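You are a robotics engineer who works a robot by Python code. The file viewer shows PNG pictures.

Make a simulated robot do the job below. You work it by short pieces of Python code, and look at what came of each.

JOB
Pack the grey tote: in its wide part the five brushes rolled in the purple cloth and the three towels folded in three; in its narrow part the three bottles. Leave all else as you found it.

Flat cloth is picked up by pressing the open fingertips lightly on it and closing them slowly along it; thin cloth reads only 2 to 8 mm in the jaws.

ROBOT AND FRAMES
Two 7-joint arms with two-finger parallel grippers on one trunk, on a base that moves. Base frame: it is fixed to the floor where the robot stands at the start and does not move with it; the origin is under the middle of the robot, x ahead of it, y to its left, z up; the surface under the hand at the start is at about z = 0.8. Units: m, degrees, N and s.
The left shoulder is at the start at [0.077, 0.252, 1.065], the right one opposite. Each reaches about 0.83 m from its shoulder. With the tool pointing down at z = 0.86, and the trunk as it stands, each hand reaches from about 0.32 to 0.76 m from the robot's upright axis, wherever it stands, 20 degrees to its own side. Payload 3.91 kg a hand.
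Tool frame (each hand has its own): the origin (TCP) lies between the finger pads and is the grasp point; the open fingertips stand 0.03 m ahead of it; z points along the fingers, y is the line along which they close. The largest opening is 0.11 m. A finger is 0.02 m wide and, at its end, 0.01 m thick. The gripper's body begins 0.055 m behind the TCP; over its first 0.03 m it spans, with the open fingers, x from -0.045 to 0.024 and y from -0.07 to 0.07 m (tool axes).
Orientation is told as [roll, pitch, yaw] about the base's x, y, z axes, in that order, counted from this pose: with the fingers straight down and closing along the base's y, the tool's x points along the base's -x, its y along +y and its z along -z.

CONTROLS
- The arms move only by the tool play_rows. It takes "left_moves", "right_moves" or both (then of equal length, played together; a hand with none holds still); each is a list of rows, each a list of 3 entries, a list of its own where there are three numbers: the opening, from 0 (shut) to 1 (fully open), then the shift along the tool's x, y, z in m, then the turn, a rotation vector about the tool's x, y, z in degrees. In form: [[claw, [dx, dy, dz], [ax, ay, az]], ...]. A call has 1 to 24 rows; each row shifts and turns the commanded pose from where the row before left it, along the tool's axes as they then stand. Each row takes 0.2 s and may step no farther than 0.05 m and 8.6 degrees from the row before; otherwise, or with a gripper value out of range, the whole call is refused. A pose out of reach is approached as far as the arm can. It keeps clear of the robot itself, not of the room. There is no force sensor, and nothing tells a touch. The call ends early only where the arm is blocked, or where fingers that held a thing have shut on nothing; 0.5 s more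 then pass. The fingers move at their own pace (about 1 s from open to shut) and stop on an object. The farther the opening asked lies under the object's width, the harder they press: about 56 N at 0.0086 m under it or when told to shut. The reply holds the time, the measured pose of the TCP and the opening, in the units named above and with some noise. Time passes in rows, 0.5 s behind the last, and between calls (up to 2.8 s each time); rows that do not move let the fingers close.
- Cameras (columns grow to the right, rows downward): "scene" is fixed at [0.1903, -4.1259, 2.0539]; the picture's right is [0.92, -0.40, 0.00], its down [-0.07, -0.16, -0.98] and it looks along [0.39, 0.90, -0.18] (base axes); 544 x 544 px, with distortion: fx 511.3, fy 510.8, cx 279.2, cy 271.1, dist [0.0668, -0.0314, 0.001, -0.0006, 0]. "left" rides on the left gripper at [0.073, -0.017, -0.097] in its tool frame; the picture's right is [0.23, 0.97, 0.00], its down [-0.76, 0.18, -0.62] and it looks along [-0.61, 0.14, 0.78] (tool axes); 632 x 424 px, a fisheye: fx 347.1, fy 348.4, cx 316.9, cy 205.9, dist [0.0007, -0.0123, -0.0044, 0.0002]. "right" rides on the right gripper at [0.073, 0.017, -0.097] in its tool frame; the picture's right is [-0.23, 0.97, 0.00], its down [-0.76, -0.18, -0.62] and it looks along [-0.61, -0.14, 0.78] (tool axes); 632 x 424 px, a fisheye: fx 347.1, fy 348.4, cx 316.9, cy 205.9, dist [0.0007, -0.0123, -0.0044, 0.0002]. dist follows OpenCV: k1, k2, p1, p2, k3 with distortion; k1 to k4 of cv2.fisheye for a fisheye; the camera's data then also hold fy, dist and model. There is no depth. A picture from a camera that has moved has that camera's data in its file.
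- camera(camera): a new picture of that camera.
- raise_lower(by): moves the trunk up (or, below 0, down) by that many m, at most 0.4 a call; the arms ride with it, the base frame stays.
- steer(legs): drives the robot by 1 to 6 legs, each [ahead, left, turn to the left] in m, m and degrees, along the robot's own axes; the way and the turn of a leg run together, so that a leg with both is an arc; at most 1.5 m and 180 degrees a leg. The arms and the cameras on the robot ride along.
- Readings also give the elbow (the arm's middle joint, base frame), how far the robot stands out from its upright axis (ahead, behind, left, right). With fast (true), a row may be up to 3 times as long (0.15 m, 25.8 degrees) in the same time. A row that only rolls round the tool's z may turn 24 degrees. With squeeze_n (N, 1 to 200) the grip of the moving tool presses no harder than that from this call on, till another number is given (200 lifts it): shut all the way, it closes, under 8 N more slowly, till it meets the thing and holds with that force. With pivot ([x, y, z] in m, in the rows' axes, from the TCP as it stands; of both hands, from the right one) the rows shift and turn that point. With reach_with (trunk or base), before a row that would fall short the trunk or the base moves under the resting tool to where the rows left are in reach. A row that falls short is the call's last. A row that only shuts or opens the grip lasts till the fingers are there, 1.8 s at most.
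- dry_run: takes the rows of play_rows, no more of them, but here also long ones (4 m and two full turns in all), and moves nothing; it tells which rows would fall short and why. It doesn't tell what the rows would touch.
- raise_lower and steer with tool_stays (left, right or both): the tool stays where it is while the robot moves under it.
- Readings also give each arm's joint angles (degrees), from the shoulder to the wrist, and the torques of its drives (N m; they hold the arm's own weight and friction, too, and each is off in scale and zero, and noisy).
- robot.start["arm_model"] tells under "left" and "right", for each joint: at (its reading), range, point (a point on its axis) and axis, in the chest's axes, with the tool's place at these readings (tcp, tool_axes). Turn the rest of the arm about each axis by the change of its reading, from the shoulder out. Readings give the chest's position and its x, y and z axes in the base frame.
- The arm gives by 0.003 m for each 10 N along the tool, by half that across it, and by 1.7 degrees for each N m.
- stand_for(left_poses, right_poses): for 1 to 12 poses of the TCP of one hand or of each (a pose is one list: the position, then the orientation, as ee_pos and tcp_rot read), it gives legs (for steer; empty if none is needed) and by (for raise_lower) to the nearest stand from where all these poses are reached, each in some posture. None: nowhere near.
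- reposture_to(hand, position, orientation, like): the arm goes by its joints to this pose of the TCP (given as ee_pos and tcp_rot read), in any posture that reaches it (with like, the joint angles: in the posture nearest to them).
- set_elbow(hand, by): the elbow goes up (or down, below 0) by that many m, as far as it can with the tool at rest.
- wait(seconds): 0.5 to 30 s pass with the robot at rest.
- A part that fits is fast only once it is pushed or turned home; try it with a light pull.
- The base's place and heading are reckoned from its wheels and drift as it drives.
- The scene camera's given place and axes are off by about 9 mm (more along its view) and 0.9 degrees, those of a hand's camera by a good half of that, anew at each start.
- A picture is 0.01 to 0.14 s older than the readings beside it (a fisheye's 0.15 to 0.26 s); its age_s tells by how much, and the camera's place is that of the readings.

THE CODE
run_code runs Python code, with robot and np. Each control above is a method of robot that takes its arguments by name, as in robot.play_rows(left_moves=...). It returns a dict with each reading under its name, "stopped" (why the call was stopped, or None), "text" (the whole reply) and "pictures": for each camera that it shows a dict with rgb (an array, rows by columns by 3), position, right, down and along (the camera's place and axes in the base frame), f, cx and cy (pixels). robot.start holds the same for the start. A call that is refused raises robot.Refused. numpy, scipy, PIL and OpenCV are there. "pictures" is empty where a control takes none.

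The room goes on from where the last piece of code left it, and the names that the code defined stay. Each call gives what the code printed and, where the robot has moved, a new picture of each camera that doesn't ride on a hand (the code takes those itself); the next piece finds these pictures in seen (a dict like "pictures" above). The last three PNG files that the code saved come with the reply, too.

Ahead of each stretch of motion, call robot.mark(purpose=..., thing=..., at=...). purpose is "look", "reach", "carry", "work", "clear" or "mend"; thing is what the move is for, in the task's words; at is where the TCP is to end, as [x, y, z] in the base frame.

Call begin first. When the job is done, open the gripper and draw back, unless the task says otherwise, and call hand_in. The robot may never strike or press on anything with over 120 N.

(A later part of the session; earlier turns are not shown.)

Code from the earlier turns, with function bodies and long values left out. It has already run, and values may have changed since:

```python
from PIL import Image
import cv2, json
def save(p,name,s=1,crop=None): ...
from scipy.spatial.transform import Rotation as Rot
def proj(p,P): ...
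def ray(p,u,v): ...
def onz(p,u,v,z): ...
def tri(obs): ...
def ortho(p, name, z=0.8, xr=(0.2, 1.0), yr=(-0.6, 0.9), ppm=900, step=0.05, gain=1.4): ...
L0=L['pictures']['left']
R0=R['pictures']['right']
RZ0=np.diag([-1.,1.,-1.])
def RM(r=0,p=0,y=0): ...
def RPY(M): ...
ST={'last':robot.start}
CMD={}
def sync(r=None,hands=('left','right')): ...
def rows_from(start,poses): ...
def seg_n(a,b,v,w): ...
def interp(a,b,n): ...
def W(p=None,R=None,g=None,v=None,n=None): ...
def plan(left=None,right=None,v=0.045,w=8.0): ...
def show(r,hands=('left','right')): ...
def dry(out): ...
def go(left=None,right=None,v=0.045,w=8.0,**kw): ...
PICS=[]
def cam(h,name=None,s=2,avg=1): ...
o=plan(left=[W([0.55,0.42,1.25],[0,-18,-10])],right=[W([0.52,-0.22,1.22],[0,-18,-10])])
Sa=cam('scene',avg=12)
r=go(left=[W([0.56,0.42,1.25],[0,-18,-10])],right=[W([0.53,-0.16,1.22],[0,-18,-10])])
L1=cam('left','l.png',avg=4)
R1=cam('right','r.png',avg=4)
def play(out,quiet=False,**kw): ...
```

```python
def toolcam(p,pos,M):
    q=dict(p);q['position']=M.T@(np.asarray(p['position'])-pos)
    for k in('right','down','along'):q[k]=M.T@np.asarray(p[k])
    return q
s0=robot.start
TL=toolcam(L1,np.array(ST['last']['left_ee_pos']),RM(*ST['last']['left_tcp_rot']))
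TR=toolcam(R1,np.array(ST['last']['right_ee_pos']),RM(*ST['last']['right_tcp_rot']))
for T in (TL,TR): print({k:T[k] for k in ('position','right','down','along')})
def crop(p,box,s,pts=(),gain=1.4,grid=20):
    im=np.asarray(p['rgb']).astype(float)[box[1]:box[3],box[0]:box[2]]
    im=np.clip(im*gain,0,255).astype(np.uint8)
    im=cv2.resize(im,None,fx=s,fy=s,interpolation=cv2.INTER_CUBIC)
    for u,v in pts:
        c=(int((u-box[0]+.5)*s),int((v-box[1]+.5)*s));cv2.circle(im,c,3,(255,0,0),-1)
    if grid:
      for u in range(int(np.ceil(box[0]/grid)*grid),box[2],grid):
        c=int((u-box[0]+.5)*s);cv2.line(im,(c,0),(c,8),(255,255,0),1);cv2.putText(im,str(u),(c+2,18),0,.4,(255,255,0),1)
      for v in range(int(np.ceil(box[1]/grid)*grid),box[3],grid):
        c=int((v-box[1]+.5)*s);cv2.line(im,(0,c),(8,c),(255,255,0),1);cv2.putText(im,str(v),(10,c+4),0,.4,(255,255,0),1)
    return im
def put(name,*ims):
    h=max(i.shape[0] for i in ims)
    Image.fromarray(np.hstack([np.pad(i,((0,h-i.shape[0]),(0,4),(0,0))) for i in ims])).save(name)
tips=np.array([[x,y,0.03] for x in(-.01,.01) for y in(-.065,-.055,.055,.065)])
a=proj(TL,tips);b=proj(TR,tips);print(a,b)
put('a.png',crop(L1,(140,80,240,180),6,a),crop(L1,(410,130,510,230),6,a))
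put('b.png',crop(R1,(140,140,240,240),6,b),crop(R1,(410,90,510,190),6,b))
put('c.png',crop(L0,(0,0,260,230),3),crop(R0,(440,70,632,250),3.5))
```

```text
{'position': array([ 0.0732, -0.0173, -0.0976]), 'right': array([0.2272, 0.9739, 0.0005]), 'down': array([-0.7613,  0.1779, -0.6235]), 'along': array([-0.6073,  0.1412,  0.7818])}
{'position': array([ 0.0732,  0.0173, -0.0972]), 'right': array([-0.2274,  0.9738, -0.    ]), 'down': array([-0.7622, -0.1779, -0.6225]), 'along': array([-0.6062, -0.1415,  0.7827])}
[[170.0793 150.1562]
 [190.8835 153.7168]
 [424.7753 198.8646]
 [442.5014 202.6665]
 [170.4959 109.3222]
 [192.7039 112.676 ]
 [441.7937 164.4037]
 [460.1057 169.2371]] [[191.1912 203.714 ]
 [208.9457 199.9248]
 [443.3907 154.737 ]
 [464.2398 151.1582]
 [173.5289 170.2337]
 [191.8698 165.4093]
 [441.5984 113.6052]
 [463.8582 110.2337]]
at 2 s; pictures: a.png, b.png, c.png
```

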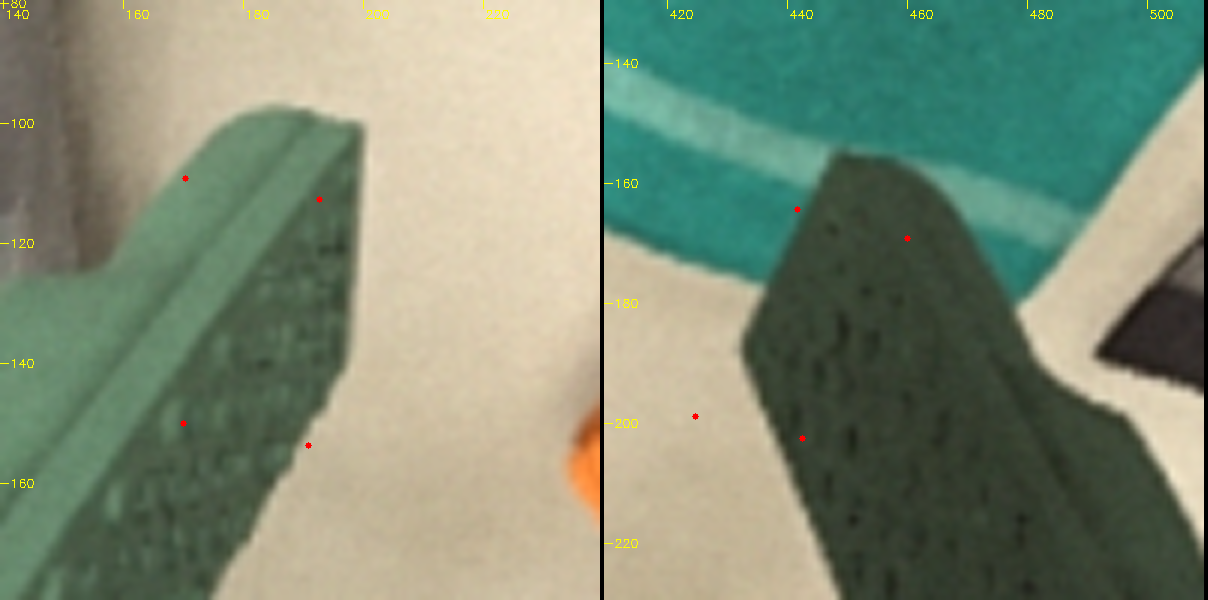

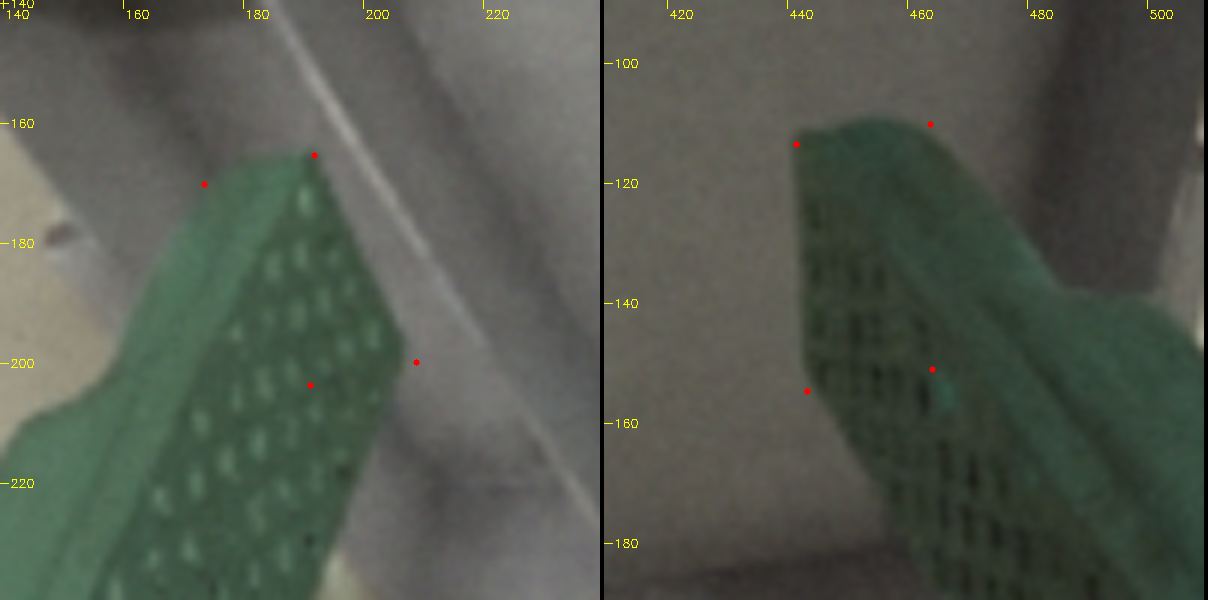

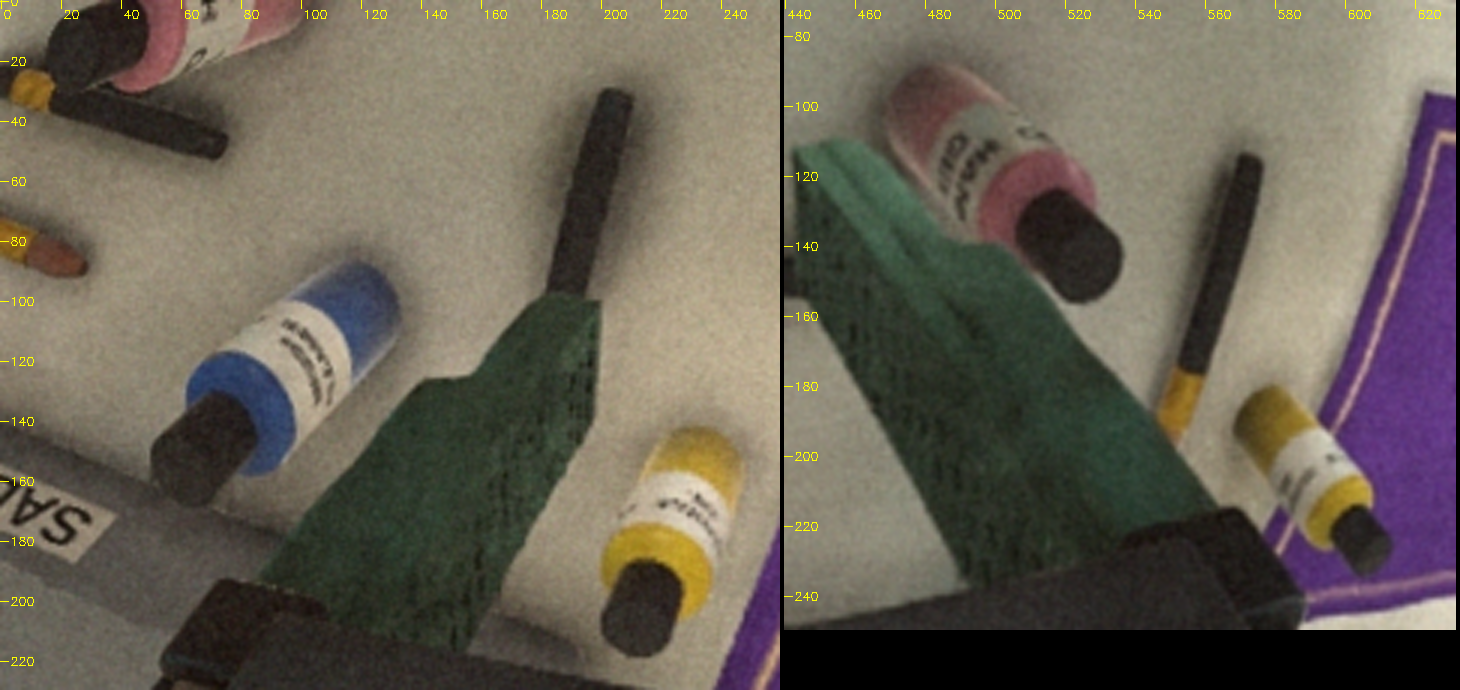

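```python
def tiles(items,s=6,h=18,cols=6):
    out=[]
    for p,u,v in items:
        im=np.pad(np.asarray(p['rgb']),((40,40),(40,40),(0,0)))
        ui,vi=int(round(u)),int(round(v))
        t=np.clip(im[vi+40-h:vi+40+h+1,ui+40-h:ui+40+h+1].astype(float)*1.5,0,255).astype(np.uint8)
        t=cv2.resize(t,None,fx=s,fy=s,interpolation=cv2.INTER_CUBIC)
        c=(int((u-ui+h+.5)*s),int((v-vi+h+.5)*s));cv2.circle(t,c,2,(255,0,0),-1)
        cv2.putText(t,'%.1f,%.1f'%(u,v),(2,12),0,.45,(255,255,0),1);out.append(np.pad(t,((0,3),(0,3),(0,0))))
    while len(out)%cols: out.append(out[0]*0)
    return np.vstack([np.hstack(out[i:i+cols]) for i in range(0,len(out),cols)])
OBS={'pNR':[(L0,322,29.3),(R0,622.6,96)],'pFR':[(L1,174,63),(R1,519.5,57.2)],'pFL':[(L1,329.5,94.5),(R1,622.5,59.7)],
'tNL':[(L1,594,38)],'tNR':[(L0,584,179)],'labTL':[(L0,38,171.5),(L1,39.5,41.7),(R1,358.8,60.5)],'labTL2':[(L0,26,188),(L1,32,51.5),(R1,362.6,73)],
'b1':[(L0,204.5,30),(R0,572.5,114)],'b3':[(L0,28.7,89),(R0,410,197.3)],'b3h':[(R0,283,197.5),(R1,205,18)],'b4h':[(R0,242.5,236.5),(R1,181.5,66)],'b5h':[(R0,143,196.7),(R1,94.5,53.5)],'or':[(L1,248,139),(R1,567.5,115)]}
put('a.png',tiles([o for k in OBS for o in OBS[k]]))
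```

```text
at 2 s; pictures: a.png
```

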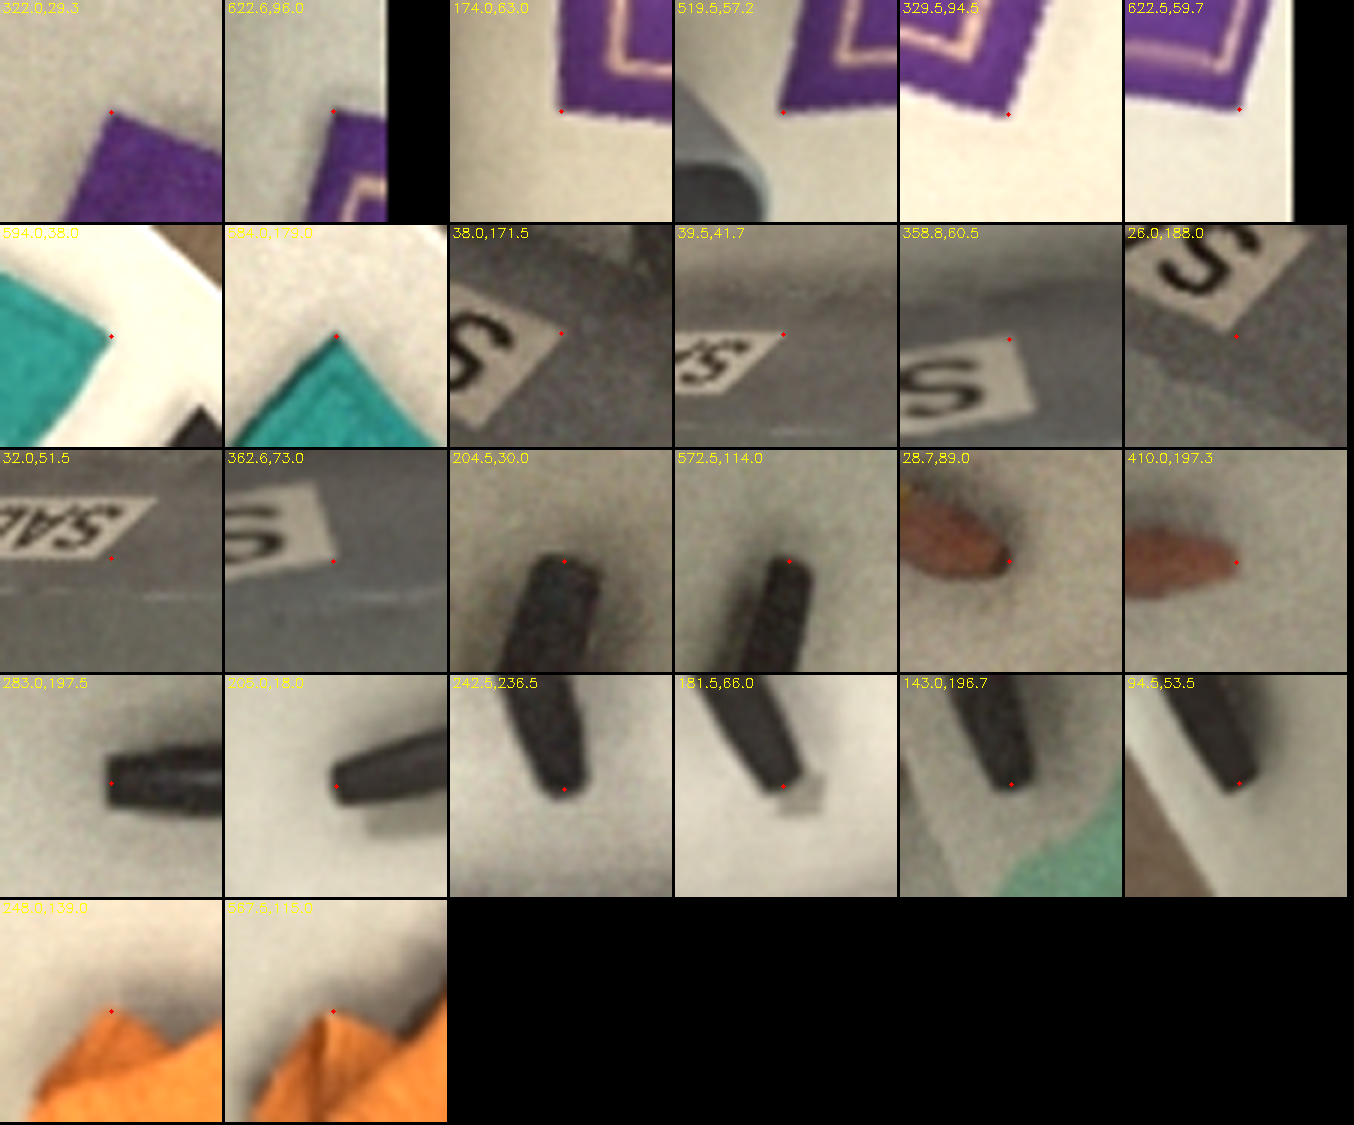

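```python
from scipy.optimize import least_squares
for p,h in ((L0,'left'),(L1,'left'),(R0,'right'),(R1,'right'),(TL,'left'),(TR,'right')): p['hand']=h
OBS['labTL2']=[(L0,25,187),(L1,29.5,51.6),(R1,362.9,73)]
def adj(p,x):
    B=np.array([p['right'],p['down'],p['along']],float).T
    q=dict(p);q['position']=np.asarray(p['position'])+B@x[:3];B2=B@Rot.from_rotvec(x[3:6]).as_matrix()
    q['right'],q['down'],q['along']=B2.T;return q
TIP={'left':[((1,-1),(199.5,100)),((-1,-1),(197,140)),((1,1),(448,155)),((-1,1),(432,187))],'right':[((1,-1),(191.5,165.3)),((-1,-1),(207,196.5)),((1,1),(441,111)),((-1,1),(442.5,151))]}
ZC={'pNR':.002,'pFR':.002,'pFL':.002,'b1':.008,'b3':.008,'b3h':.008,'b4h':.008,'b5h':.008}
def BA(OBS,ZC,verbose=True):
    keys=[k for k in OBS if len(OBS[k])>1]
    views=[]; 
    for k in keys:
        for p,_,_ in OBS[k]:
            if not any(p is q for q in views): views.append(p)
    X0=np.array([tri(OBS[k])[0] for k in keys])
    def f(z):
        c={'left':z[:6],'right':z[6:12]};zt=z[12];hw=z[13];X=z[14:14+3*len(keys)].reshape(-1,3);V=z[14+3*len(keys):].reshape(-1,6);res=[]
        for h,T in(('left',TL),('right',TR)):
            res+=list(c[h][:3]/.003)+list(c[h][3:]/np.radians(.4));q=adj(T,c[h])
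            for (sx,sy),uv in TIP[h]: res+=list((proj(q,[sx*hw,sy*.055,.03])-uv)/1.0)
        vv=[adj(adj(p,c[p['hand']]),V[i]) for i,p in enumerate(views)]
        for v in V: res+=list(v[:3]/.002)+list(v[3:]/np.radians(.2))
        for k,P in zip(keys,X):
            for p,u,v in OBS[k]:
                i=[j for j,q in enumerate(views) if q is p][0];res+=list((proj(vv[i],P)-[u,v])/.6)
            if k in ZC: res.append((P[2]-zt-ZC[k])/.001)
        res.append((hw-.01)/.001)
        return np.array(res)
    s=least_squares(f,np.r_[np.zeros(12),.8,.01,X0.ravel(),np.zeros(6*len(views))],x_scale=.003)
    z=s.x
    if verbose:
        print('cost',s.cost,'table z',z[12],'hw',z[13]);print('L',z[:3]*1e3,np.degrees(z[3:6]));print('R',z[6:9]*1e3,np.degrees(z[9:12]))
        print(dict(zip(keys,z[14:14+3*len(keys)].reshape(-1,3))))
    return {'left':z[:6],'right':z[6:12]},z[12]
CAL,ZT=BA(OBS,ZC)
def fix(p): 
    q=adj(p,CAL[p['hand']]);return q
l0,l1,r0,r1=map(fix,(L0,L1,R0,R1))
e=[onz(r0,87,74,ZT),onz(r0,350,31,ZT),onz(r0,600,60,ZT),onz(l0,370,1,ZT),onz(l0,530,99,ZT),onz(l0,628,191,ZT),onz(l1,630,48,ZT)]
e=np.array(e);print(e);k=np.polyfit(e[:,1],e[:,0],1);print(np.degrees(np.arctan(k[0])),k)
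print('pink cap',tri([(l0,27,17),(r0,524,146)]),'yellow cap',tri([(l0,212,208),(r0,606.5,227.5),(l1,130,10),(r1,545,6)]),'blue',tri([(l0,61,157),(l1,44,8),(r1,453,2)]))
print('bases',onz(l0,117,102,ZT),onz(l0,231,157,ZT),onz(r0,486,103,ZT),onz(r0,579,191,ZT))
```

```text
cost 9.57625370612596 table z 0.7993116459052992 hw 0.009389036377099296
L [-2.6931  5.2161  1.1955] [ 0.0281 -0.108  -0.1815]
R [-0.6352  0.5591  0.3756] [-0.1992  0.3402  0.3437]
{'pNR': array([0.4621, 0.1791, 0.8016]), 'pFR': array([0.7591, 0.1238, 0.8013]), 'pFL': array([0.8096, 0.3995, 0.8014]), 'labTL': array([ 0.6677, -0.1482,  0.8322]), 'labTL2': array([ 0.6691, -0.1482,  0.8646]), 'b1': array([0.4807, 0.0725, 0.8069]), 'b3': array([ 0.5636, -0.1633,  0.8071]), 'b3h': array([ 0.527 , -0.3199,  0.8073]), 'b4h': array([ 0.5773, -0.3934,  0.8074]), 'b5h': array([ 0.4798, -0.5049,  0.8074]), 'or': array([0.925 , 0.2504, 0.8097])}
[[ 0.303  -0.501   0.7993]
 [ 0.3516 -0.2004  0.7993]
 [ 0.4115  0.1244  0.7993]
 [ 0.4241  0.2162  0.7993]
 [ 0.4599  0.4172  0.7993]
 [ 0.5134  0.6995  0.7993]
 [ 0.5602  0.9341  0.7993]]
10.136153692315663 [0.1788 0.3888]
pink cap (array([ 0.4549, -0.0619,  0.8999]), [array([-0.8,  1.8]), array([ 0.2, -1.8])]) yellow cap (array([0.6162, 0.1154, 0.8896]), [array([-2. , -0.5]), array([-0.5, -1.6]), array([0.2, 0.6]), array([1.7, 0.9])]) blue (array([ 0.577 , -0.0264,  0.9095]), [array([-0.7,  0.1]), array([ 0.4, -0. ]), array([ 0. , -0.1])])
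bases [ 0.572  -0.024   0.7993] [0.617  0.1158 0.7993] [ 0.4563 -0.0572  0.7993] [0.6249 0.1255 0.7993]
at 2 s; pictures: none, as the robot has not moved
```

```python
FR={'a':10.0,'t':np.zeros(3)}
def FRR(): return Rot.from_euler('z',FR['a'],degrees=True).as_matrix()
def b2t(p): return FRR()@np.asarray(p,float)+FR['t']
def t2b(p): return FRR().T@(np.asarray(p,float)-FR['t'])
def pic2t(p):
    q=dict(p);q['position']=b2t(p['position'])
    for k in('right','down','along'):q[k]=FRR()@np.asarray(p[k])
    return q
def meas(h,r=None):
    r=r or ST['last'];return b2t(r[h+'_ee_pos']),FRR()@RM(*r[h+'_tcp_rot'])
def sync(r=None,hands=('left','right')):
    for h in hands:
        p,M=meas(h,r);CMD[h]=[p,M,CMD[h][2]]
sync()
def base(r=None):
    r=r or ST['last'];b=r['robot x, y, heading'];p=b2t([b[0],b[1],0]);return np.array([p[0],p[1],b[2]+FR['a']])
def show(r,hands=('left','right')):
    print('t',r.get('clock'),'stopped:',r.get('stopped'),'base',base(r),'chest',b2t(r['chest position']),'trunk',r.get('trunk travel left (down, up)'))
    for h in hands:
        p,M=meas(h,r)
        print(' ',h,p,np.round(RPY(M),1),'w',r[h+'_width'],'meas-cmd mm',np.round(1000*(p-CMD[h][0]),1),'J',r[h+'_joint angles'],'elb',np.round(b2t(r[h+'_elbow']),2))
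def cam(h,name=None,s=2,avg=3,gain=1.25):
    ps=[robot.camera(camera=h)['pictures'][h] for _ in range(avg)]
    p=dict(ps[-1]);p['hand']=h
    if avg>1:
        p['rgb']=np.mean([q['rgb'] for q in ps],0).round().astype(np.uint8)
        for k in('position','right','down','along'): p[k]=np.mean([q[k] for q in ps],0)
    raw=p
    p=pic2t(fix(p) if h!='scene' else p);p['raw']=raw
    PICS.append(p)
    if name: save({'rgb':np.clip(np.asarray(p['rgb']).astype(float)*gain,0,255).astype(np.uint8)},name,s)
    return p
def mark(purpose,thing,at): robot.mark(purpose=purpose,thing=thing,at=[round(float(x),3) for x in t2b(at)])
def bpose(p,R):
    if np.shape(R)!=(3,3): R=RM(*R)
    return [float(x) for x in t2b(p)]+[float(x) for x in RPY(FRR().T@R)]
def drive(u,w,hd=0,**kw):
    b=base();d=np.array([u-b[0],w-b[1]]);a=np.radians(b[2]);dh=np.radians(hd-b[2])
    # leg is an arc: chord = R(dh/2)*sinc*leg
    c,s=np.cos(a+dh/2),np.sin(a+dh/2);k=1 if abs(dh)<1e-6 else (dh/2)/np.sin(dh/2)
    leg=[float(k*(c*d[0]+s*d[1])),float(k*(-s*d[0]+c*d[1])),float(hd-b[2])]
    r=robot.steer(legs=[leg],**kw);ST['last']=r;sync(r);notes(r);show(r);return r
def notes(r):
    extra=[l for l in r['text'].split('\n') if not any(l.startswith(k) for k in ('clock','left_','right_','left joints allow','right joints allow','trunk travel','robot x','stands out','chest '))]
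    if extra: print('NOTE',extra)
def trunk(by,**kw):
    r=robot.raise_lower(by=by,**kw);ST['last']=r;sync(r);notes(r);show(r);return r
l0,l1,r0,r1=[pic2t(fix(p)) for p in (L0,L1,R0,R1)]
a=ortho(r1,None,z=0.88,xr=(0.6,1.1),yr=(-0.5,0.3),ppm=1500,gain=1.7);put('a.png',a)
a=ortho(r1,None,z=0.80,xr=(0.6,1.15),yr=(-0.5,0.3),ppm=1500,gain=1.7);put('b.png',a)
a=ortho(r0,None,z=0.808,xr=(0.35,0.75),yr=(-0.5,0.3),ppm=1700,gain=1.5);put('c.png',a)
print(robot.stand_for(right_poses=[bpose([.459,.02,.91],[0,0,0]),bpose([.571,.075,.92],[0,0,0]),bpose([.587,.221,.90],[0,0,0]),bpose([.87,-.36,.91],[0,0,0]),bpose([.87,-.36,1.02],[0,0,0])])['text'])
```

```text
legs: [[0.225, -0.075, 0.0], [0.0, 0.0, 15.0]]
by: 0.1
at 2 s; pictures: scene, a.png, b.png, c.png
```

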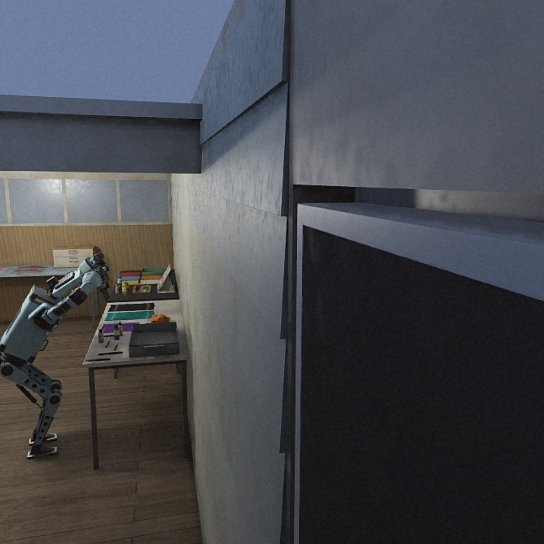

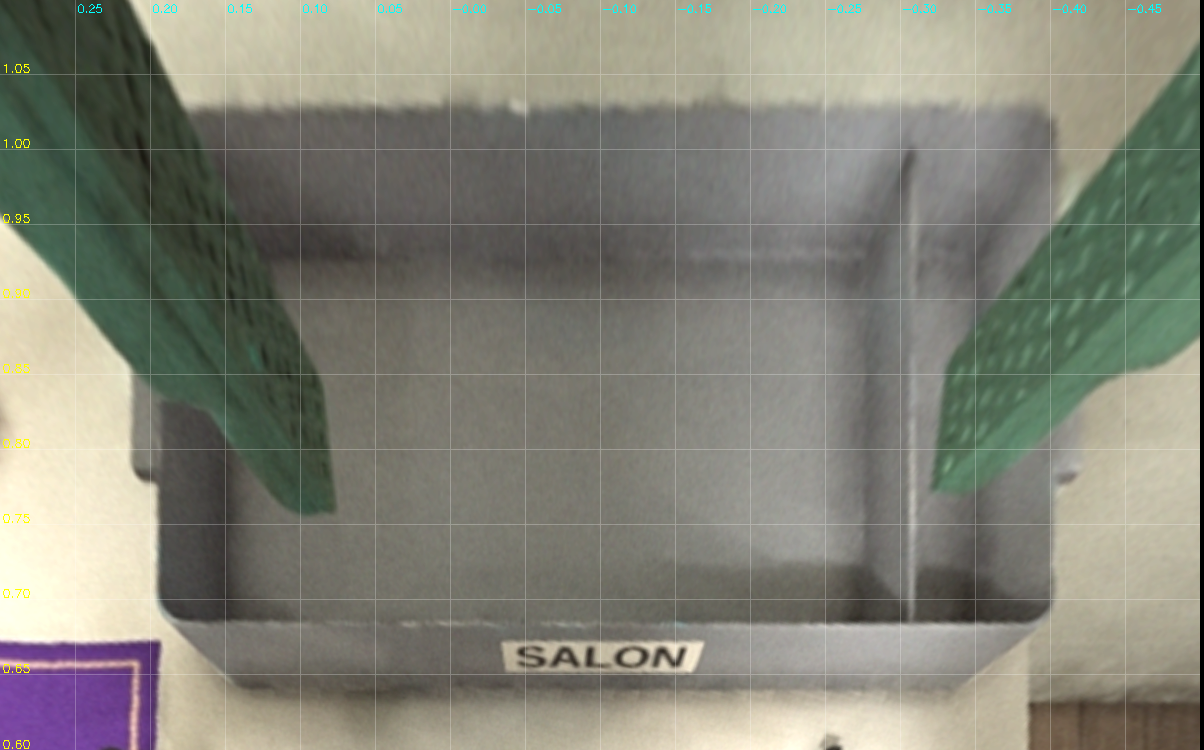

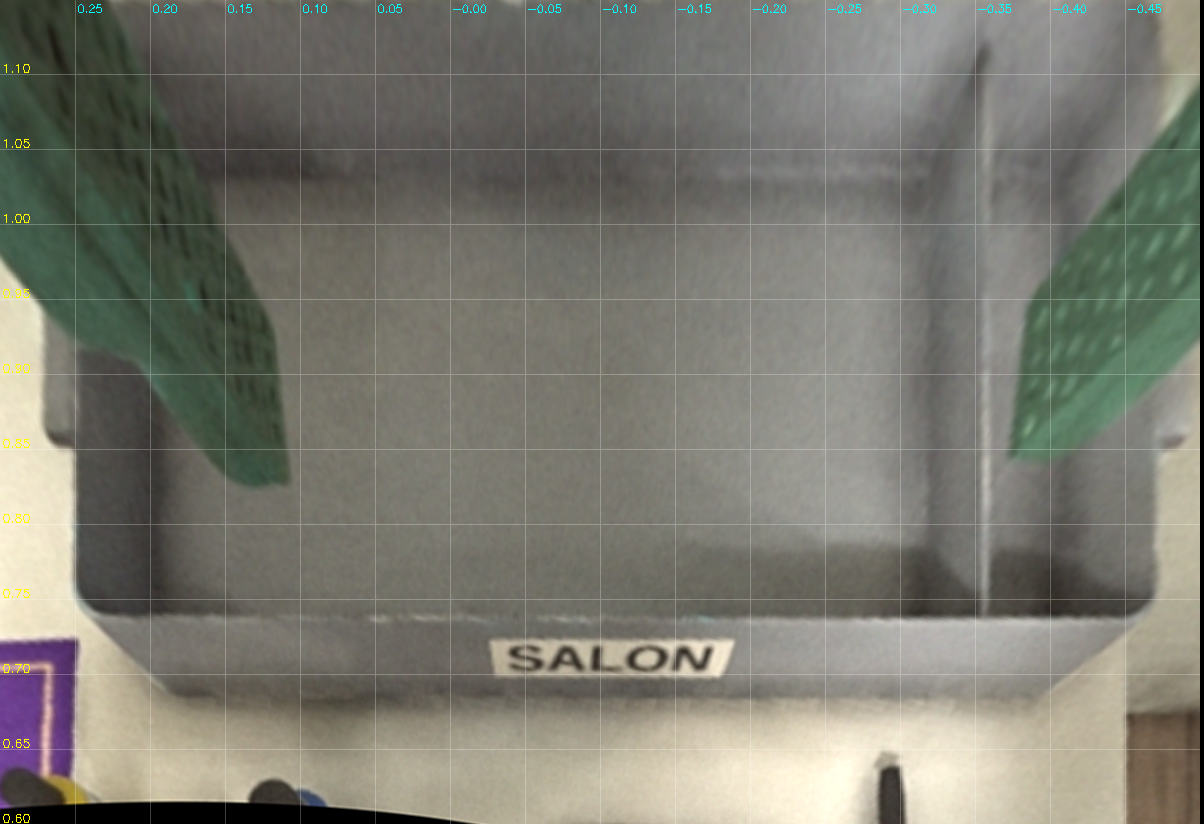

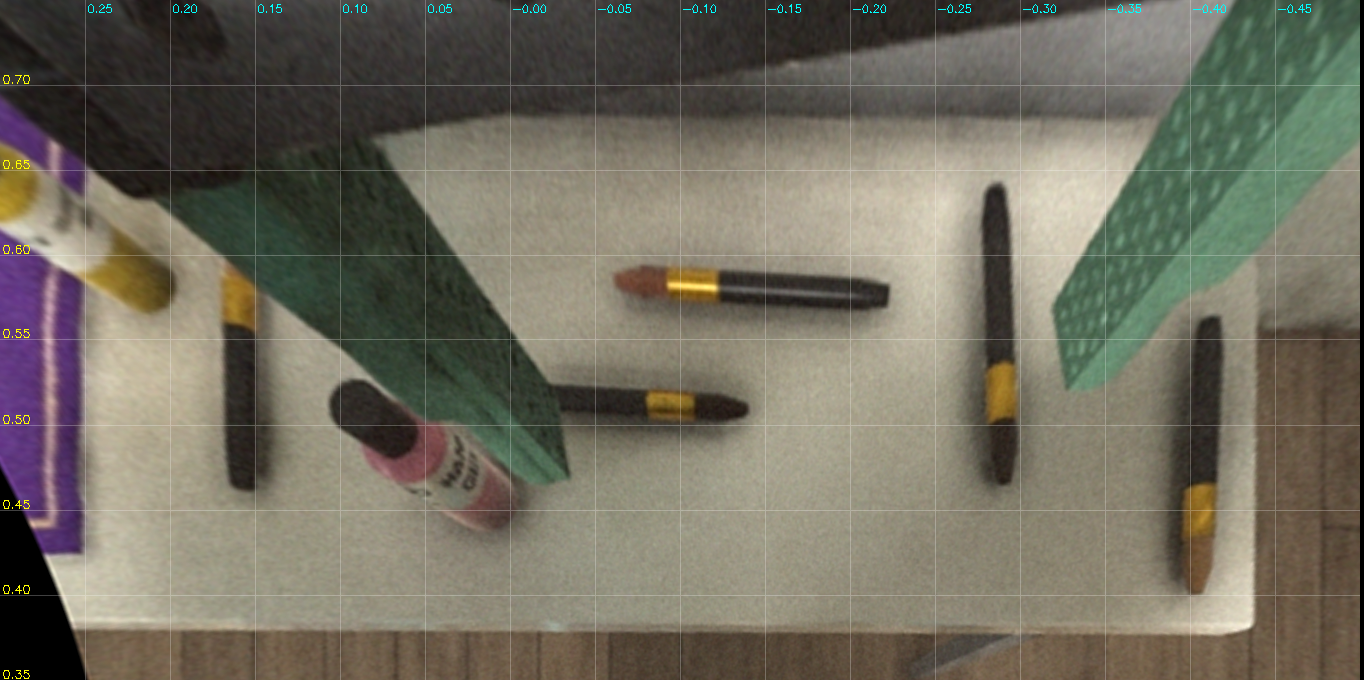

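```python
AM=robot.start['arm_model']
class Arm:
    def __init__(s,h):
        m=AM[h];s.h=h;s.q0=np.radians(m['at']);s.lim=np.radians(m['range']);s.P=np.array(m['point']);s.A=np.array(m['axis']);s.A/=np.linalg.norm(s.A,axis=1)[:,None]
        s.t=np.array(m['tcp']);T=np.array(m['tool_axes']).T;U,_,V=np.linalg.svd(T);s.T=U@V
        s.K=[np.array([[0,-a[2],a[1]],[a[2],0,-a[0]],[-a[1],a[0],0]]) for a in s.A];s.K2=[k@k for k in s.K]
    def fk(s,q):
        R=np.eye(3);t=np.zeros(3);Ps=np.zeros((7,3));As=np.zeros((7,3))
        for i in range(7):
            Ps[i]=R@s.P[i]+t;As[i]=R@s.A[i];d=q[i]-s.q0[i];Ri=np.eye(3)+np.sin(d)*s.K[i]+(1-np.cos(d))*s.K2[i]
            t=t+R@(s.P[i]-Ri@s.P[i]);R=R@Ri
        p=R@s.t+t;J=np.vstack([np.cross(As,p-Ps).T,As.T]);return p,R@s.T,J,Ps
    def ik(s,p,M,q,it=40,cen=0.0):
        q=q.copy();mid=s.lim.mean(1);hw=(s.lim[:,1]-s.lim[:,0])/2
        for k in range(it):
            a,R,J,Ps=s.fk(q);e=np.r_[p-a,0.3*cv2.Rodrigues(M@R.T)[0].ravel()];J=J.copy();J[3:]*=0.3
            if np.linalg.norm(e)<2e-4 and (cen==0 or k>it//2): break
            Ji=J.T@np.linalg.inv(J@J.T+1e-4*np.eye(6));dq=Ji@e
            if cen and k<it//2: x=(q-mid)/hw;dq+=(np.eye(7)-Ji@J)@(-cen*x**5)
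            dq*=min(1,0.4/np.abs(dq).max());q=np.clip(q+dq,s.lim[:,0],s.lim[:,1])
        a,R,J,Ps=s.fk(q);return q,np.linalg.norm(np.r_[p-a,0.3*cv2.Rodrigues(M@R.T)[0].ravel()]),Ps
    def margin(s,q): return np.degrees(np.minimum(q-s.lim[:,0],s.lim[:,1]-q).min())
ARM={h:Arm(h) for h in('left','right')}
def chest(stand=None,dz=0):
    r=ST['last'];c=b2t(r['chest position']);C=FRR()@np.array(r['chest axes']).T
    if stand is not None:
        b=base();Rz=Rot.from_euler('z',stand[2]-b[2],degrees=True).as_matrix();c=Rz@(c-[b[0],b[1],0])+[stand[0],stand[1],0];C=Rz@C
    return c+[0,0,dz],C
def sols(h,p,R,stand=None,dz=0,n=24,seed=0):
    if np.shape(R)!=(3,3):R=RM(*R)
    c,C=chest(stand,dz);A=ARM[h];rg=np.random.default_rng(seed);out=[]
    for i in range(n):
        q,e,Ps=A.ik(C.T@(np.array(p)-c),C.T@R,rg.uniform(A.lim[:,0],A.lim[:,1])*.8,it=80,cen=.3)
        if e<1e-3 and not any(np.abs(q-o[1]).max()<.35 for o in out): out.append((A.margin(q),q,C@Ps[3]+c))
    out.sort(key=lambda o:-o[0]);return out
def psols(*a,**k):
    for m,q,e in sols(*a,**k)[:5]: print('   m %.0f'%m,np.degrees(q).round(0),e.round(2))
def track(h,wps,q=None,stand=None,dz=0,cen=.15):
    c,C=chest(stand,dz);A=ARM[h];q=np.radians(ST['last'][h+'_joint angles'] if q is None else q)
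    p,M,_,_=A.fk(q);cur=[C@p+c,C@M,0]
    for p,R in wps:
        if np.shape(R)!=(3,3):R=RM(*R)
        tg=[np.array(p,float),R,0];mm=99;ee=0
        for a,M,_ in interp(cur,tg,seg_n(cur,tg,.05,8)):
            q,e,Ps=A.ik(C.T@(a-c),C.T@M,q,it=12,cen=cen);mm=min(mm,A.margin(q));ee=max(ee,e)
        print('  ',np.round(p,2),RPY(R).round(0),'min margin %.0f err %.3f'%(mm,ee),np.degrees(q).round(0),(C@Ps[3]+c).round(2));cur=tg
    return np.degrees(q)
for h in ARM:
    c,C=chest();p,M,_,_=ARM[h].fk(np.radians(ST['last'][h+'_joint angles']));print(C@p+c,RPY(C@M),CMD[h][0],RPY(CMD[h][1]))
for yaw in(0,90):
    for P in([.45,-.12,.83],[.75,-.12,.83]):
        print('right',P,yaw);psols('right',P,[0,0,yaw],stand=(0.1,0,0))
        print('left');psols('left',[P[0],-P[1],P[2]],[0,0,-yaw],stand=(0.1,0,0))
```

```text
[0.4731 0.4798 1.2215] [ -0.3059 -15.8207   1.3814] [0.4732 0.4803 1.2216] [ -0.3 -15.8   1.4]
[ 0.521  -0.0855  1.1896] [ -0.3367 -14.5741   1.9466] [ 0.5213 -0.0858  1.1902] [ -0.3 -14.7   1.9]
right [0.45, -0.12, 0.83] 0
   m 10 [121.  37. -98. 134. -97.  84. -82.] [ 0.46 -0.43  1.05]
   m 10 [119.  37. -96. 134.  82. -86.  98.] [ 0.46 -0.43  1.05]
   m 0 [-43. 147.  65. 134.  88. -70.  99.] [ 0.47 -0.41  1.13]
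   m 0 [-43. 147.  65. 134. -92.  69. -81.] [ 0.47 -0.41  1.13]
left
   m 10 [121.  36. -98. 134. -97.  84. -82.] [0.47 0.43 1.05]
   m 10 [119.  36. -97. 134.  82. -86.  98.] [0.46 0.43 1.05]
right [0.75, -0.12, 0.83] 0
   m 31 [ 120.   15.  -95.   59.  -89.   84. -137.] [ 0.51 -0.31  1.05]
   m 16 [106.  13. -65.  59.  65. -99.  40.] [ 0.5  -0.3   0.98]
   m 0 [  89.  -18.    6.   59.  -17. -115.    4.] [ 0.46 -0.15  0.92]
   m 0 [ 141.    2. -147.   59.  -37.   60. -149.] [ 0.5  -0.25  1.15]
left
   m 31 [ 120.   15.  -95.   59.  -89.   84. -136.] [0.51 0.31 1.05]
   m 16 [106.  12. -64.  59.  64. -99.  41.] [0.5  0.3  0.98]
   m 0 [  89.  -18.    5.   59.  -16. -115.    5.] [0.46 0.15 0.92]
right [0.45, -0.12, 0.83] 90
   m 10 [118.  37. -96. 134.  82. -86.   8.] [ 0.46 -0.43  1.04]
   m 0 [ 125.   36. -102.  134.  -96.   81. -172.] [ 0.46 -0.42  1.07]
left
   m 10 [118.  36. -96. 134.  82. -86.   8.] [0.46 0.43 1.04]
   m 1 [ 125.   36. -102.  134.  -96.   81. -171.] [0.47 0.42 1.07]
right [0.75, -0.12, 0.83] 90
   m 29 [118.  15. -91.  59. -93.  86. 133.] [ 0.51 -0.31  1.04]
   m 25 [114.  15. -83.  59.  81. -90. -47.] [ 0.51 -0.31  1.02]
   m 3 [  93.    1.  -31.   59.   30. -112.  -62.] [ 0.48 -0.24  0.93]
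left
   m 29 [118.  15. -91.  59. -93.  86. 134.] [0.51 0.31 1.04]
   m 25 [114.  15. -83.  59.  81. -90. -47.] [0.51 0.31 1.02]
   m 3 [  93.    1.  -32.   59.   30. -112.  -62.] [0.48 0.25 0.93]
at 2 s; pictures: none, as the robot has not moved
```

```python
for st in[(0.14,0.12,0),(0.12,0.05,0)]:
    print(st)
    q=np.degrees([o for o in sols('right',[.50,0.0,1.05],[0,-10,10],stand=st) if o[1][5]<0 and o[1][0]>1][0][1]);print(q)
    track('right',[([.571,.075,.92],[0,-15,10]),([.571,.075,1.02],[0,-15,10]),([.86,-.359,1.02],[0,-15,0]),([.86,-.359,.92],[0,-15,0]),([.80,-.359,1.0],[0,-15,0]),
     ([.459,.02,1.0],[0,-5,20]),([.459,.02,.91],[0,-5,20]),([.80,-.359,1.0],[0,-5,0]),([.587,.221,.9],[0,-15,40]),([.74,-.359,1.0],[0,-15,0]),([.48,-.408,.83],[0,0,0]),([.55,.40,.86],[0,0,90]),([.51,-.06,.83],[0,0,90])],q=q,stand=st)
```

```text
(0.14, 0.12, 0)
[144.0674  37.2148 -76.5093 129.7303 110.8384 -97.657   85.4559]
   [0.57 0.08 0.92] [ -0. -15.  10.] min margin 15 err 0.000 [131.  25. -92. 122.  83. -87.  88.] [ 0.53 -0.24  1.11]
   [0.57 0.08 1.02] [ -0. -15.  10.] min margin 22 err 0.000 [140.  24. -83. 117.  96. -93.  83.] [ 0.52 -0.24  1.17]
   [ 0.86 -0.36  1.02] [  0. -15.   0.] min margin 3 err 0.007 [135.  23. -81.   5.  81. -89. -18.] [ 0.53 -0.23  1.14]
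   [ 0.86 -0.36  0.92] [  0. -15.   0.] min margin 0 err 0.888 [148. -23. -65.   2.  90. -73. -91.] [0.48 0.02 1.2 ]
   [ 0.8  -0.36  1.  ] [  0. -15.   0.] min margin 0 err 1.045 [ 170.  -23.  -77.    2.   78. -107. -172.] [0.41 0.03 1.29]
   [0.46 0.02 1.  ] [ 0. -5. 20.] min margin 0 err 1.083 [ 170.  -23.  -58.    2.   95. -115. -172.] [0.41 0.02 1.3 ]
   [0.46 0.02 0.91] [ 0. -5. 20.] min margin 0 err 1.106 [ 170.  -23.  -89.    2.   64.  -77. -172.] [0.42 0.03 1.28]
   [ 0.8  -0.36  1.  ] [ 0. -5.  0.] min margin 0 err 1.142 [ 170.  -23.  -68.    2.   80.  -90. -172.] [0.41 0.03 1.29]
   [0.59 0.22 0.9 ] [ -0. -15.  40.] min margin 0 err 1.104 [ 170.  -23.  -57.    2.   86. -107. -172.] [0.41 0.02 1.3 ]
   [ 0.74 -0.36  1.  ] [  0. -15.   0.] min margin 0 err 1.080 [ 170.  -23.  -62.    2.   80.  -86. -172.] [0.41 0.02 1.29]
   [ 0.48 -0.41  0.83] [0. 0. 0.] min margin 0 err 1.157 [ 170.  -23.  -46.    2.   96. -115. -172.] [0.4  0.02 1.3 ]
   [0.55 0.4  0.86] [ 0.  0. 90.] min margin 0 err 1.204 [ 170.  -23.  -53.    2.   82.  -96. -172.] [0.4  0.02 1.3 ]
   [ 0.51 -0.06  0.83] [ 0.  0. 90.] min margin 0 err 0.993 [ 170.  -23.  -36.    2.   97.  -85. -172.] [0.4  0.02 1.3 ]
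(0.12, 0.05, 0)
[144.3526  24.2197 -79.3454 119.7953 107.5712 -95.9841  87.8854]
   [0.57 0.08 0.92] [ -0. -15.  10.] min margin 22 err 0.000 [132.  12. -93. 109.  84. -86.  87.] [ 0.53 -0.24  1.12]
   [0.57 0.08 1.02] [ -0. -15.  10.] min margin 23 err 0.000 [140.  12. -85. 104.  95. -92.  83.] [ 0.51 -0.24  1.17]
   [ 0.86 -0.36  1.02] [  0. -15.   0.] min margin 14 err 0.005 [134.  22. -82.  16.  82. -89.  -6.] [ 0.51 -0.3   1.13]
   [ 0.86 -0.36  0.92] [  0. -15.   0.] min margin 22 err 0.000 [123.  29. -79.  30.  80. -81.   1.] [ 0.5  -0.33  1.07]
   [ 0.8  -0.36  1.  ] [  0. -15.   0.] min margin 23 err 0.000 [128.  43. -77.  59.  81. -92.  15.] [ 0.46 -0.41  1.1 ]
   [0.46 0.02 1.  ] [ 0. -5. 20.] min margin 18 err 0.000 [140.  20. -82. 125. 107. -92.  86.] [ 0.5  -0.29  1.17]
   [0.46 0.02 0.91] [ 0. -5. 20.] min margin 14 err 0.000 [132.  20. -91. 130.  93. -86.  90.] [ 0.52 -0.28  1.12]
   [ 0.8  -0.36  1.  ] [ 0. -5.  0.] min margin 15 err 0.000 [133.  35. -88.  42.  89. -98.   7.] [ 0.48 -0.37  1.12]
   [0.59 0.22 0.9 ] [ -0. -15.  40.] min margin 14 err 0.000 [124.  -9. -89.  82.  81. -81.  51.] [ 0.52 -0.12  1.08]
   [ 0.74 -0.36  1.  ] [  0. -15.   0.] min margin 21 err 0.000 [130.  55. -81.  80.  85. -92.  24.] [ 0.41 -0.46  1.1 ]
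   [ 0.48 -0.41  0.83] [0. 0. 0.] min margin 20 err 0.000 [104.  95. -81. 124.  86. -81.  30.] [ 0.2  -0.53  1.07]
   [0.55 0.4  0.86] [ 0.  0. 90.] min margin 0 err 0.214 [119. -23. -89.  45.  87. -90.  -6.] [ 0.49 -0.04  1.05]
   [ 0.51 -0.06  0.83] [ 0.  0. 90.] min margin 0 err 0.150 [121.  35. -97. 126.  84. -84.   2.] [ 0.49 -0.37  1.05]
at 2 s; pictures: none, as the robot has not moved
```

```python
mark('reach','blue bottle',[.571,.075,.92])
r=robot.reposture_to(hand='right',position=[0.40,0.04,1.04],orientation=[0,-15,5],like=[144,25,-80,120,105,-96,85]);ST['last']=r;sync(r);notes(r);show(r)
r=drive(0.14,0.03,0)
R2=cam('right','r.png');L2=cam('left','l.png')
```

```text
Traceback (most recent call last):
  File "code12", line 3, in <module>
    r=robot.reposture_to(hand='right',position=[0.40,0.04,1.04],orientation=[0,-15,5],like=[144,25,-80,120,105,-96,85]);ST['last']=r;sync(r);notes(r);show(r)
Refused: it found no way there; nothing moved
at 2 s; pictures: scene
```

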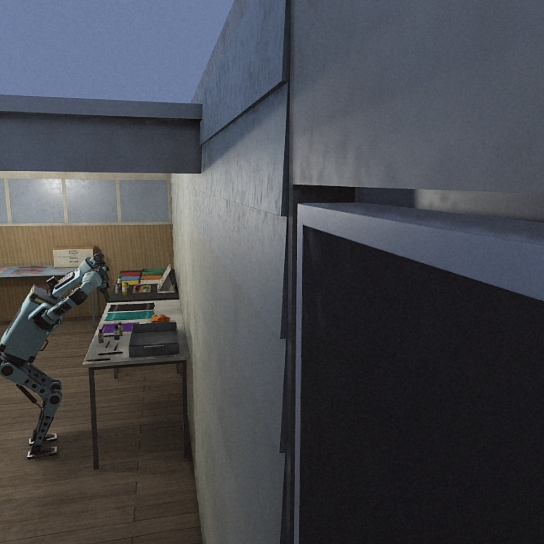

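```python
q0=np.radians(ST['last']['right_joint angles']);A=ARM['right'];c,C=chest()
def dev(q1):
    P=[];E=[]
    for t in np.linspace(0,1,21):
        p,M,_,Ps=A.fk(q0+(q1-q0)*t);P.append(C@p+c);E.append(C@Ps[3]+c)
    P=np.array(P);d=P[-1]-P[0];t=np.clip((P-P[0])@d/(d@d),0,1);return np.linalg.norm(P-P[0]-t[:,None]*d,axis=1).max(),P[:,2].min(),P,np.array(E)
res=[]
for u in(.42,.5,.6):
  for w in(.1,-.05,-.2,-.35,-.5):
    for z in(1.02,1.12):
      for pit in(-15,-40):
        q,e,_=A.ik(C.T@(np.array([u,w,z])-c),C.T@RM(0,pit,10),np.radians([140,40,-80,100,100,-90,60]),it=60,cen=.2)
        if e<1e-3: d=dev(q);res.append((d[0],d[1],u,w,z,pit,np.degrees(q).round(0)))
res.sort(key=lambda x:x[0])
for x in res[:12]+res[-3:]:print(np.round(x[:6],2),x[6])
d=dev(np.radians([144,25,-80,120,105,-96,85]));print(d[2][::2],d[3][::2])
```

```text
[  0.25   1.02   0.42  -0.05   1.02 -40.  ] [143.  36. -86. 142.  75. -98. 105.]
[  0.26   1.02   0.5   -0.35   1.02 -40.  ] [114.  99. -62. 133.  82. -72.  38.]
[  0.27   1.02   0.5   -0.2    1.02 -40.  ] [126.  70. -71. 139.  71. -89.  67.]
[  0.28   1.02   0.5   -0.05   1.02 -40.  ] [137.  40. -85. 130.  68. -94.  89.]
[  0.3    1.02   0.42  -0.2    1.02 -15.  ] [ 136.   67.  -74.  137.  101. -101.   72.]
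[  0.3    1.12   0.42  -0.35   1.12 -40.  ] [115. 101. -36. 135. 101. -89.  38.]
[  0.3    1.02   0.42  -0.35   1.02 -15.  ] [114.  95. -52. 132. 101. -99.  39.]
[  0.31   1.02   0.42  -0.05   1.02 -15.  ] [142.  37. -83. 127.  99. -96.  91.]
[  0.31   1.02   0.42   0.1    1.02 -40.  ] [145.   9. -90. 119.  74. -96. 110.]
[  0.31   1.02   0.42  -0.5    1.02 -40.  ] [120. 125. -70. 124. 101. -65.   1.]
[  0.32   1.02   0.6   -0.35   1.02 -40.  ] [117.  83. -66. 114.  76. -73.  32.]
[  0.32   1.02   0.5   -0.5    1.02 -40.  ] [115. 111. -67. 114.  96. -64.   5.]
[  0.5    1.11   0.6   -0.05   1.12 -15.  ] [ 146.   28.  -84.   81.   97. -101.   55.]
[  0.51   1.01   0.6    0.1    1.02 -15.  ] [136.   7. -87.  70.  88. -92.  63.]
[  0.56   1.06   0.6    0.1    1.12 -15.  ] [ 145.    2.  -84.   57.   94. -100.   55.]
[[ 0.521  -0.0855  1.1896]
 [ 0.5136 -0.1245  1.2287]
 [ 0.5077 -0.1687  1.2852]
 [ 0.5094 -0.2353  1.3465]
 [ 0.5279 -0.321   1.3772]
 [ 0.5743 -0.3777  1.353 ]
 [ 0.6353 -0.3446  1.2924]
 [ 0.658  -0.2135  1.2315]
 [ 0.5989 -0.0559  1.1742]
 [ 0.4852  0.0322  1.1052]
 [ 0.3915  0.0125  1.0469]] [[ 0.3675 -0.3509  1.2555]
 [ 0.3019 -0.423   1.2716]
 [ 0.2397 -0.4855  1.2498]
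 [ 0.1977 -0.5315  1.1968]
 [ 0.1877 -0.5557  1.1275]
 [ 0.2128 -0.5554  1.0618]
 [ 0.2657 -0.5313  1.0189]
 [ 0.3311 -0.4872  1.0117]
 [ 0.3898 -0.429   1.0434]
 [ 0.4243 -0.3634  1.1068]
 [ 0.4236 -0.2966  1.1871]]
at 2 s; pictures: none, as the robot has not moved
```

```python
mark('reach','blue bottle',[.571,.075,.92])
def repost(h,p,R,like=None):
    b=bpose(p,R)
    kw={} if like is None else {'like':[float(x) for x in like]}
    r=robot.reposture_to(hand=h,position=b[:3],orientation=b[3:],**kw);ST['last']=r;sync(r);notes(r);show(r);return r
for u,w,z,pit in[(.44,-.05,1.06,-25),(.45,-.05,1.06,-40),(.45,-.2,1.06,-25),(.48,-.2,1.06,-40),(.48,-.35,1.06,-40),(.48,-.35,1.03,-55),(.5,-.45,1.05,-60)]:
    q,e,_=A.ik(C.T@(np.array([u,w,z])-c),C.T@RM(0,pit,10),np.radians([140,40,-80,100,100,-90,60]),it=60,cen=.2)
    try:
        r=repost('right',[u,w,z],[0,pit,10],np.degrees(q));print('ok',u,w,z,pit);break
    except robot.Refused as ex: print(u,w,z,pit,np.degrees(q).round(0),ex)
```

```text
t 8.9 stopped: None base [-0.0024 -0.0026 10.1   ] chest [0.0587 0.0103 1.0751] trunk [-0.328, 0.186]
  left [0.4734 0.4799 1.2218] [ -0.3 -15.8   1.5] w 0.11 meas-cmd mm [0. 0. 0.] J [157.9, 48.1, -84.5, 69.0, 98.3, -112.8, 15.6] elb [0.19 0.52 1.21]
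  right [ 0.4401 -0.0502  1.0605] [ -0.1 -25.   10. ] w 0.11 meas-cmd mm [0. 0. 0.] J [144.2, 37.1, -79.1, 126.9, 93.6, -98.7, 89.9] elb [ 0.41 -0.36  1.18]
ok 0.44 -0.05 1.06 -25
at 9 s; pictures: scene
```

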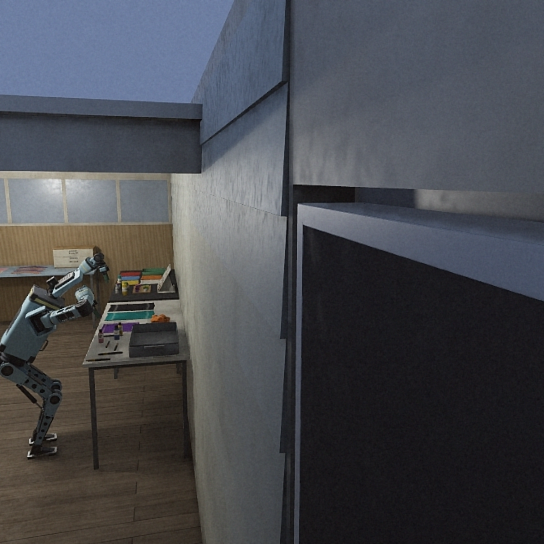

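```python
R2=cam('right')
r=drive(0.14,0.03,0)
R3=cam('right');L3=cam('left','l.png')
o=plan(right=[W([.55,.06,1.0],[0,-15,10],0.6)]);dry(o);play(o)
R4=cam('right','r.png')
```

```text
t 10.6 stopped: None base [0.1409 0.0302 0.3   ] chest [0.2044 0.0328 1.0749] trunk [-0.327, 0.187]
  left [0.6947 0.4235 1.2211] [ -0.3 -15.8  -8.5] w 0.11 meas-cmd mm [0. 0. 0.] J [157.9, 48.1, -84.5, 69.0, 98.3, -112.8, 15.6] elb [0.42 0.51 1.21]
  right [ 0.5696 -0.0929  1.0599] [  0. -25.  -0.] w 0.11 meas-cmd mm [0. 0. 0.] J [144.1, 37.1, -79.1, 126.9, 93.5, -98.7, 89.9] elb [ 0.48 -0.4   1.18]
DRY 4 rows: every row is in reach
t 12.0 stopped: None base [0.1413 0.0302 0.3   ] chest [0.204  0.0325 1.0752] trunk [-0.327, 0.187]
  right [0.5493 0.0601 1.    ] [ -0.1 -14.8   9.8] w 0.0664 meas-cmd mm [-0.7  0.1  0. ] J [137.8, 10.9, -83.2, 111.9, 93.2, -93.8, 91.8] elb [ 0.54 -0.25  1.16]
at 12 s; pictures: scene, l.png, r.png
```

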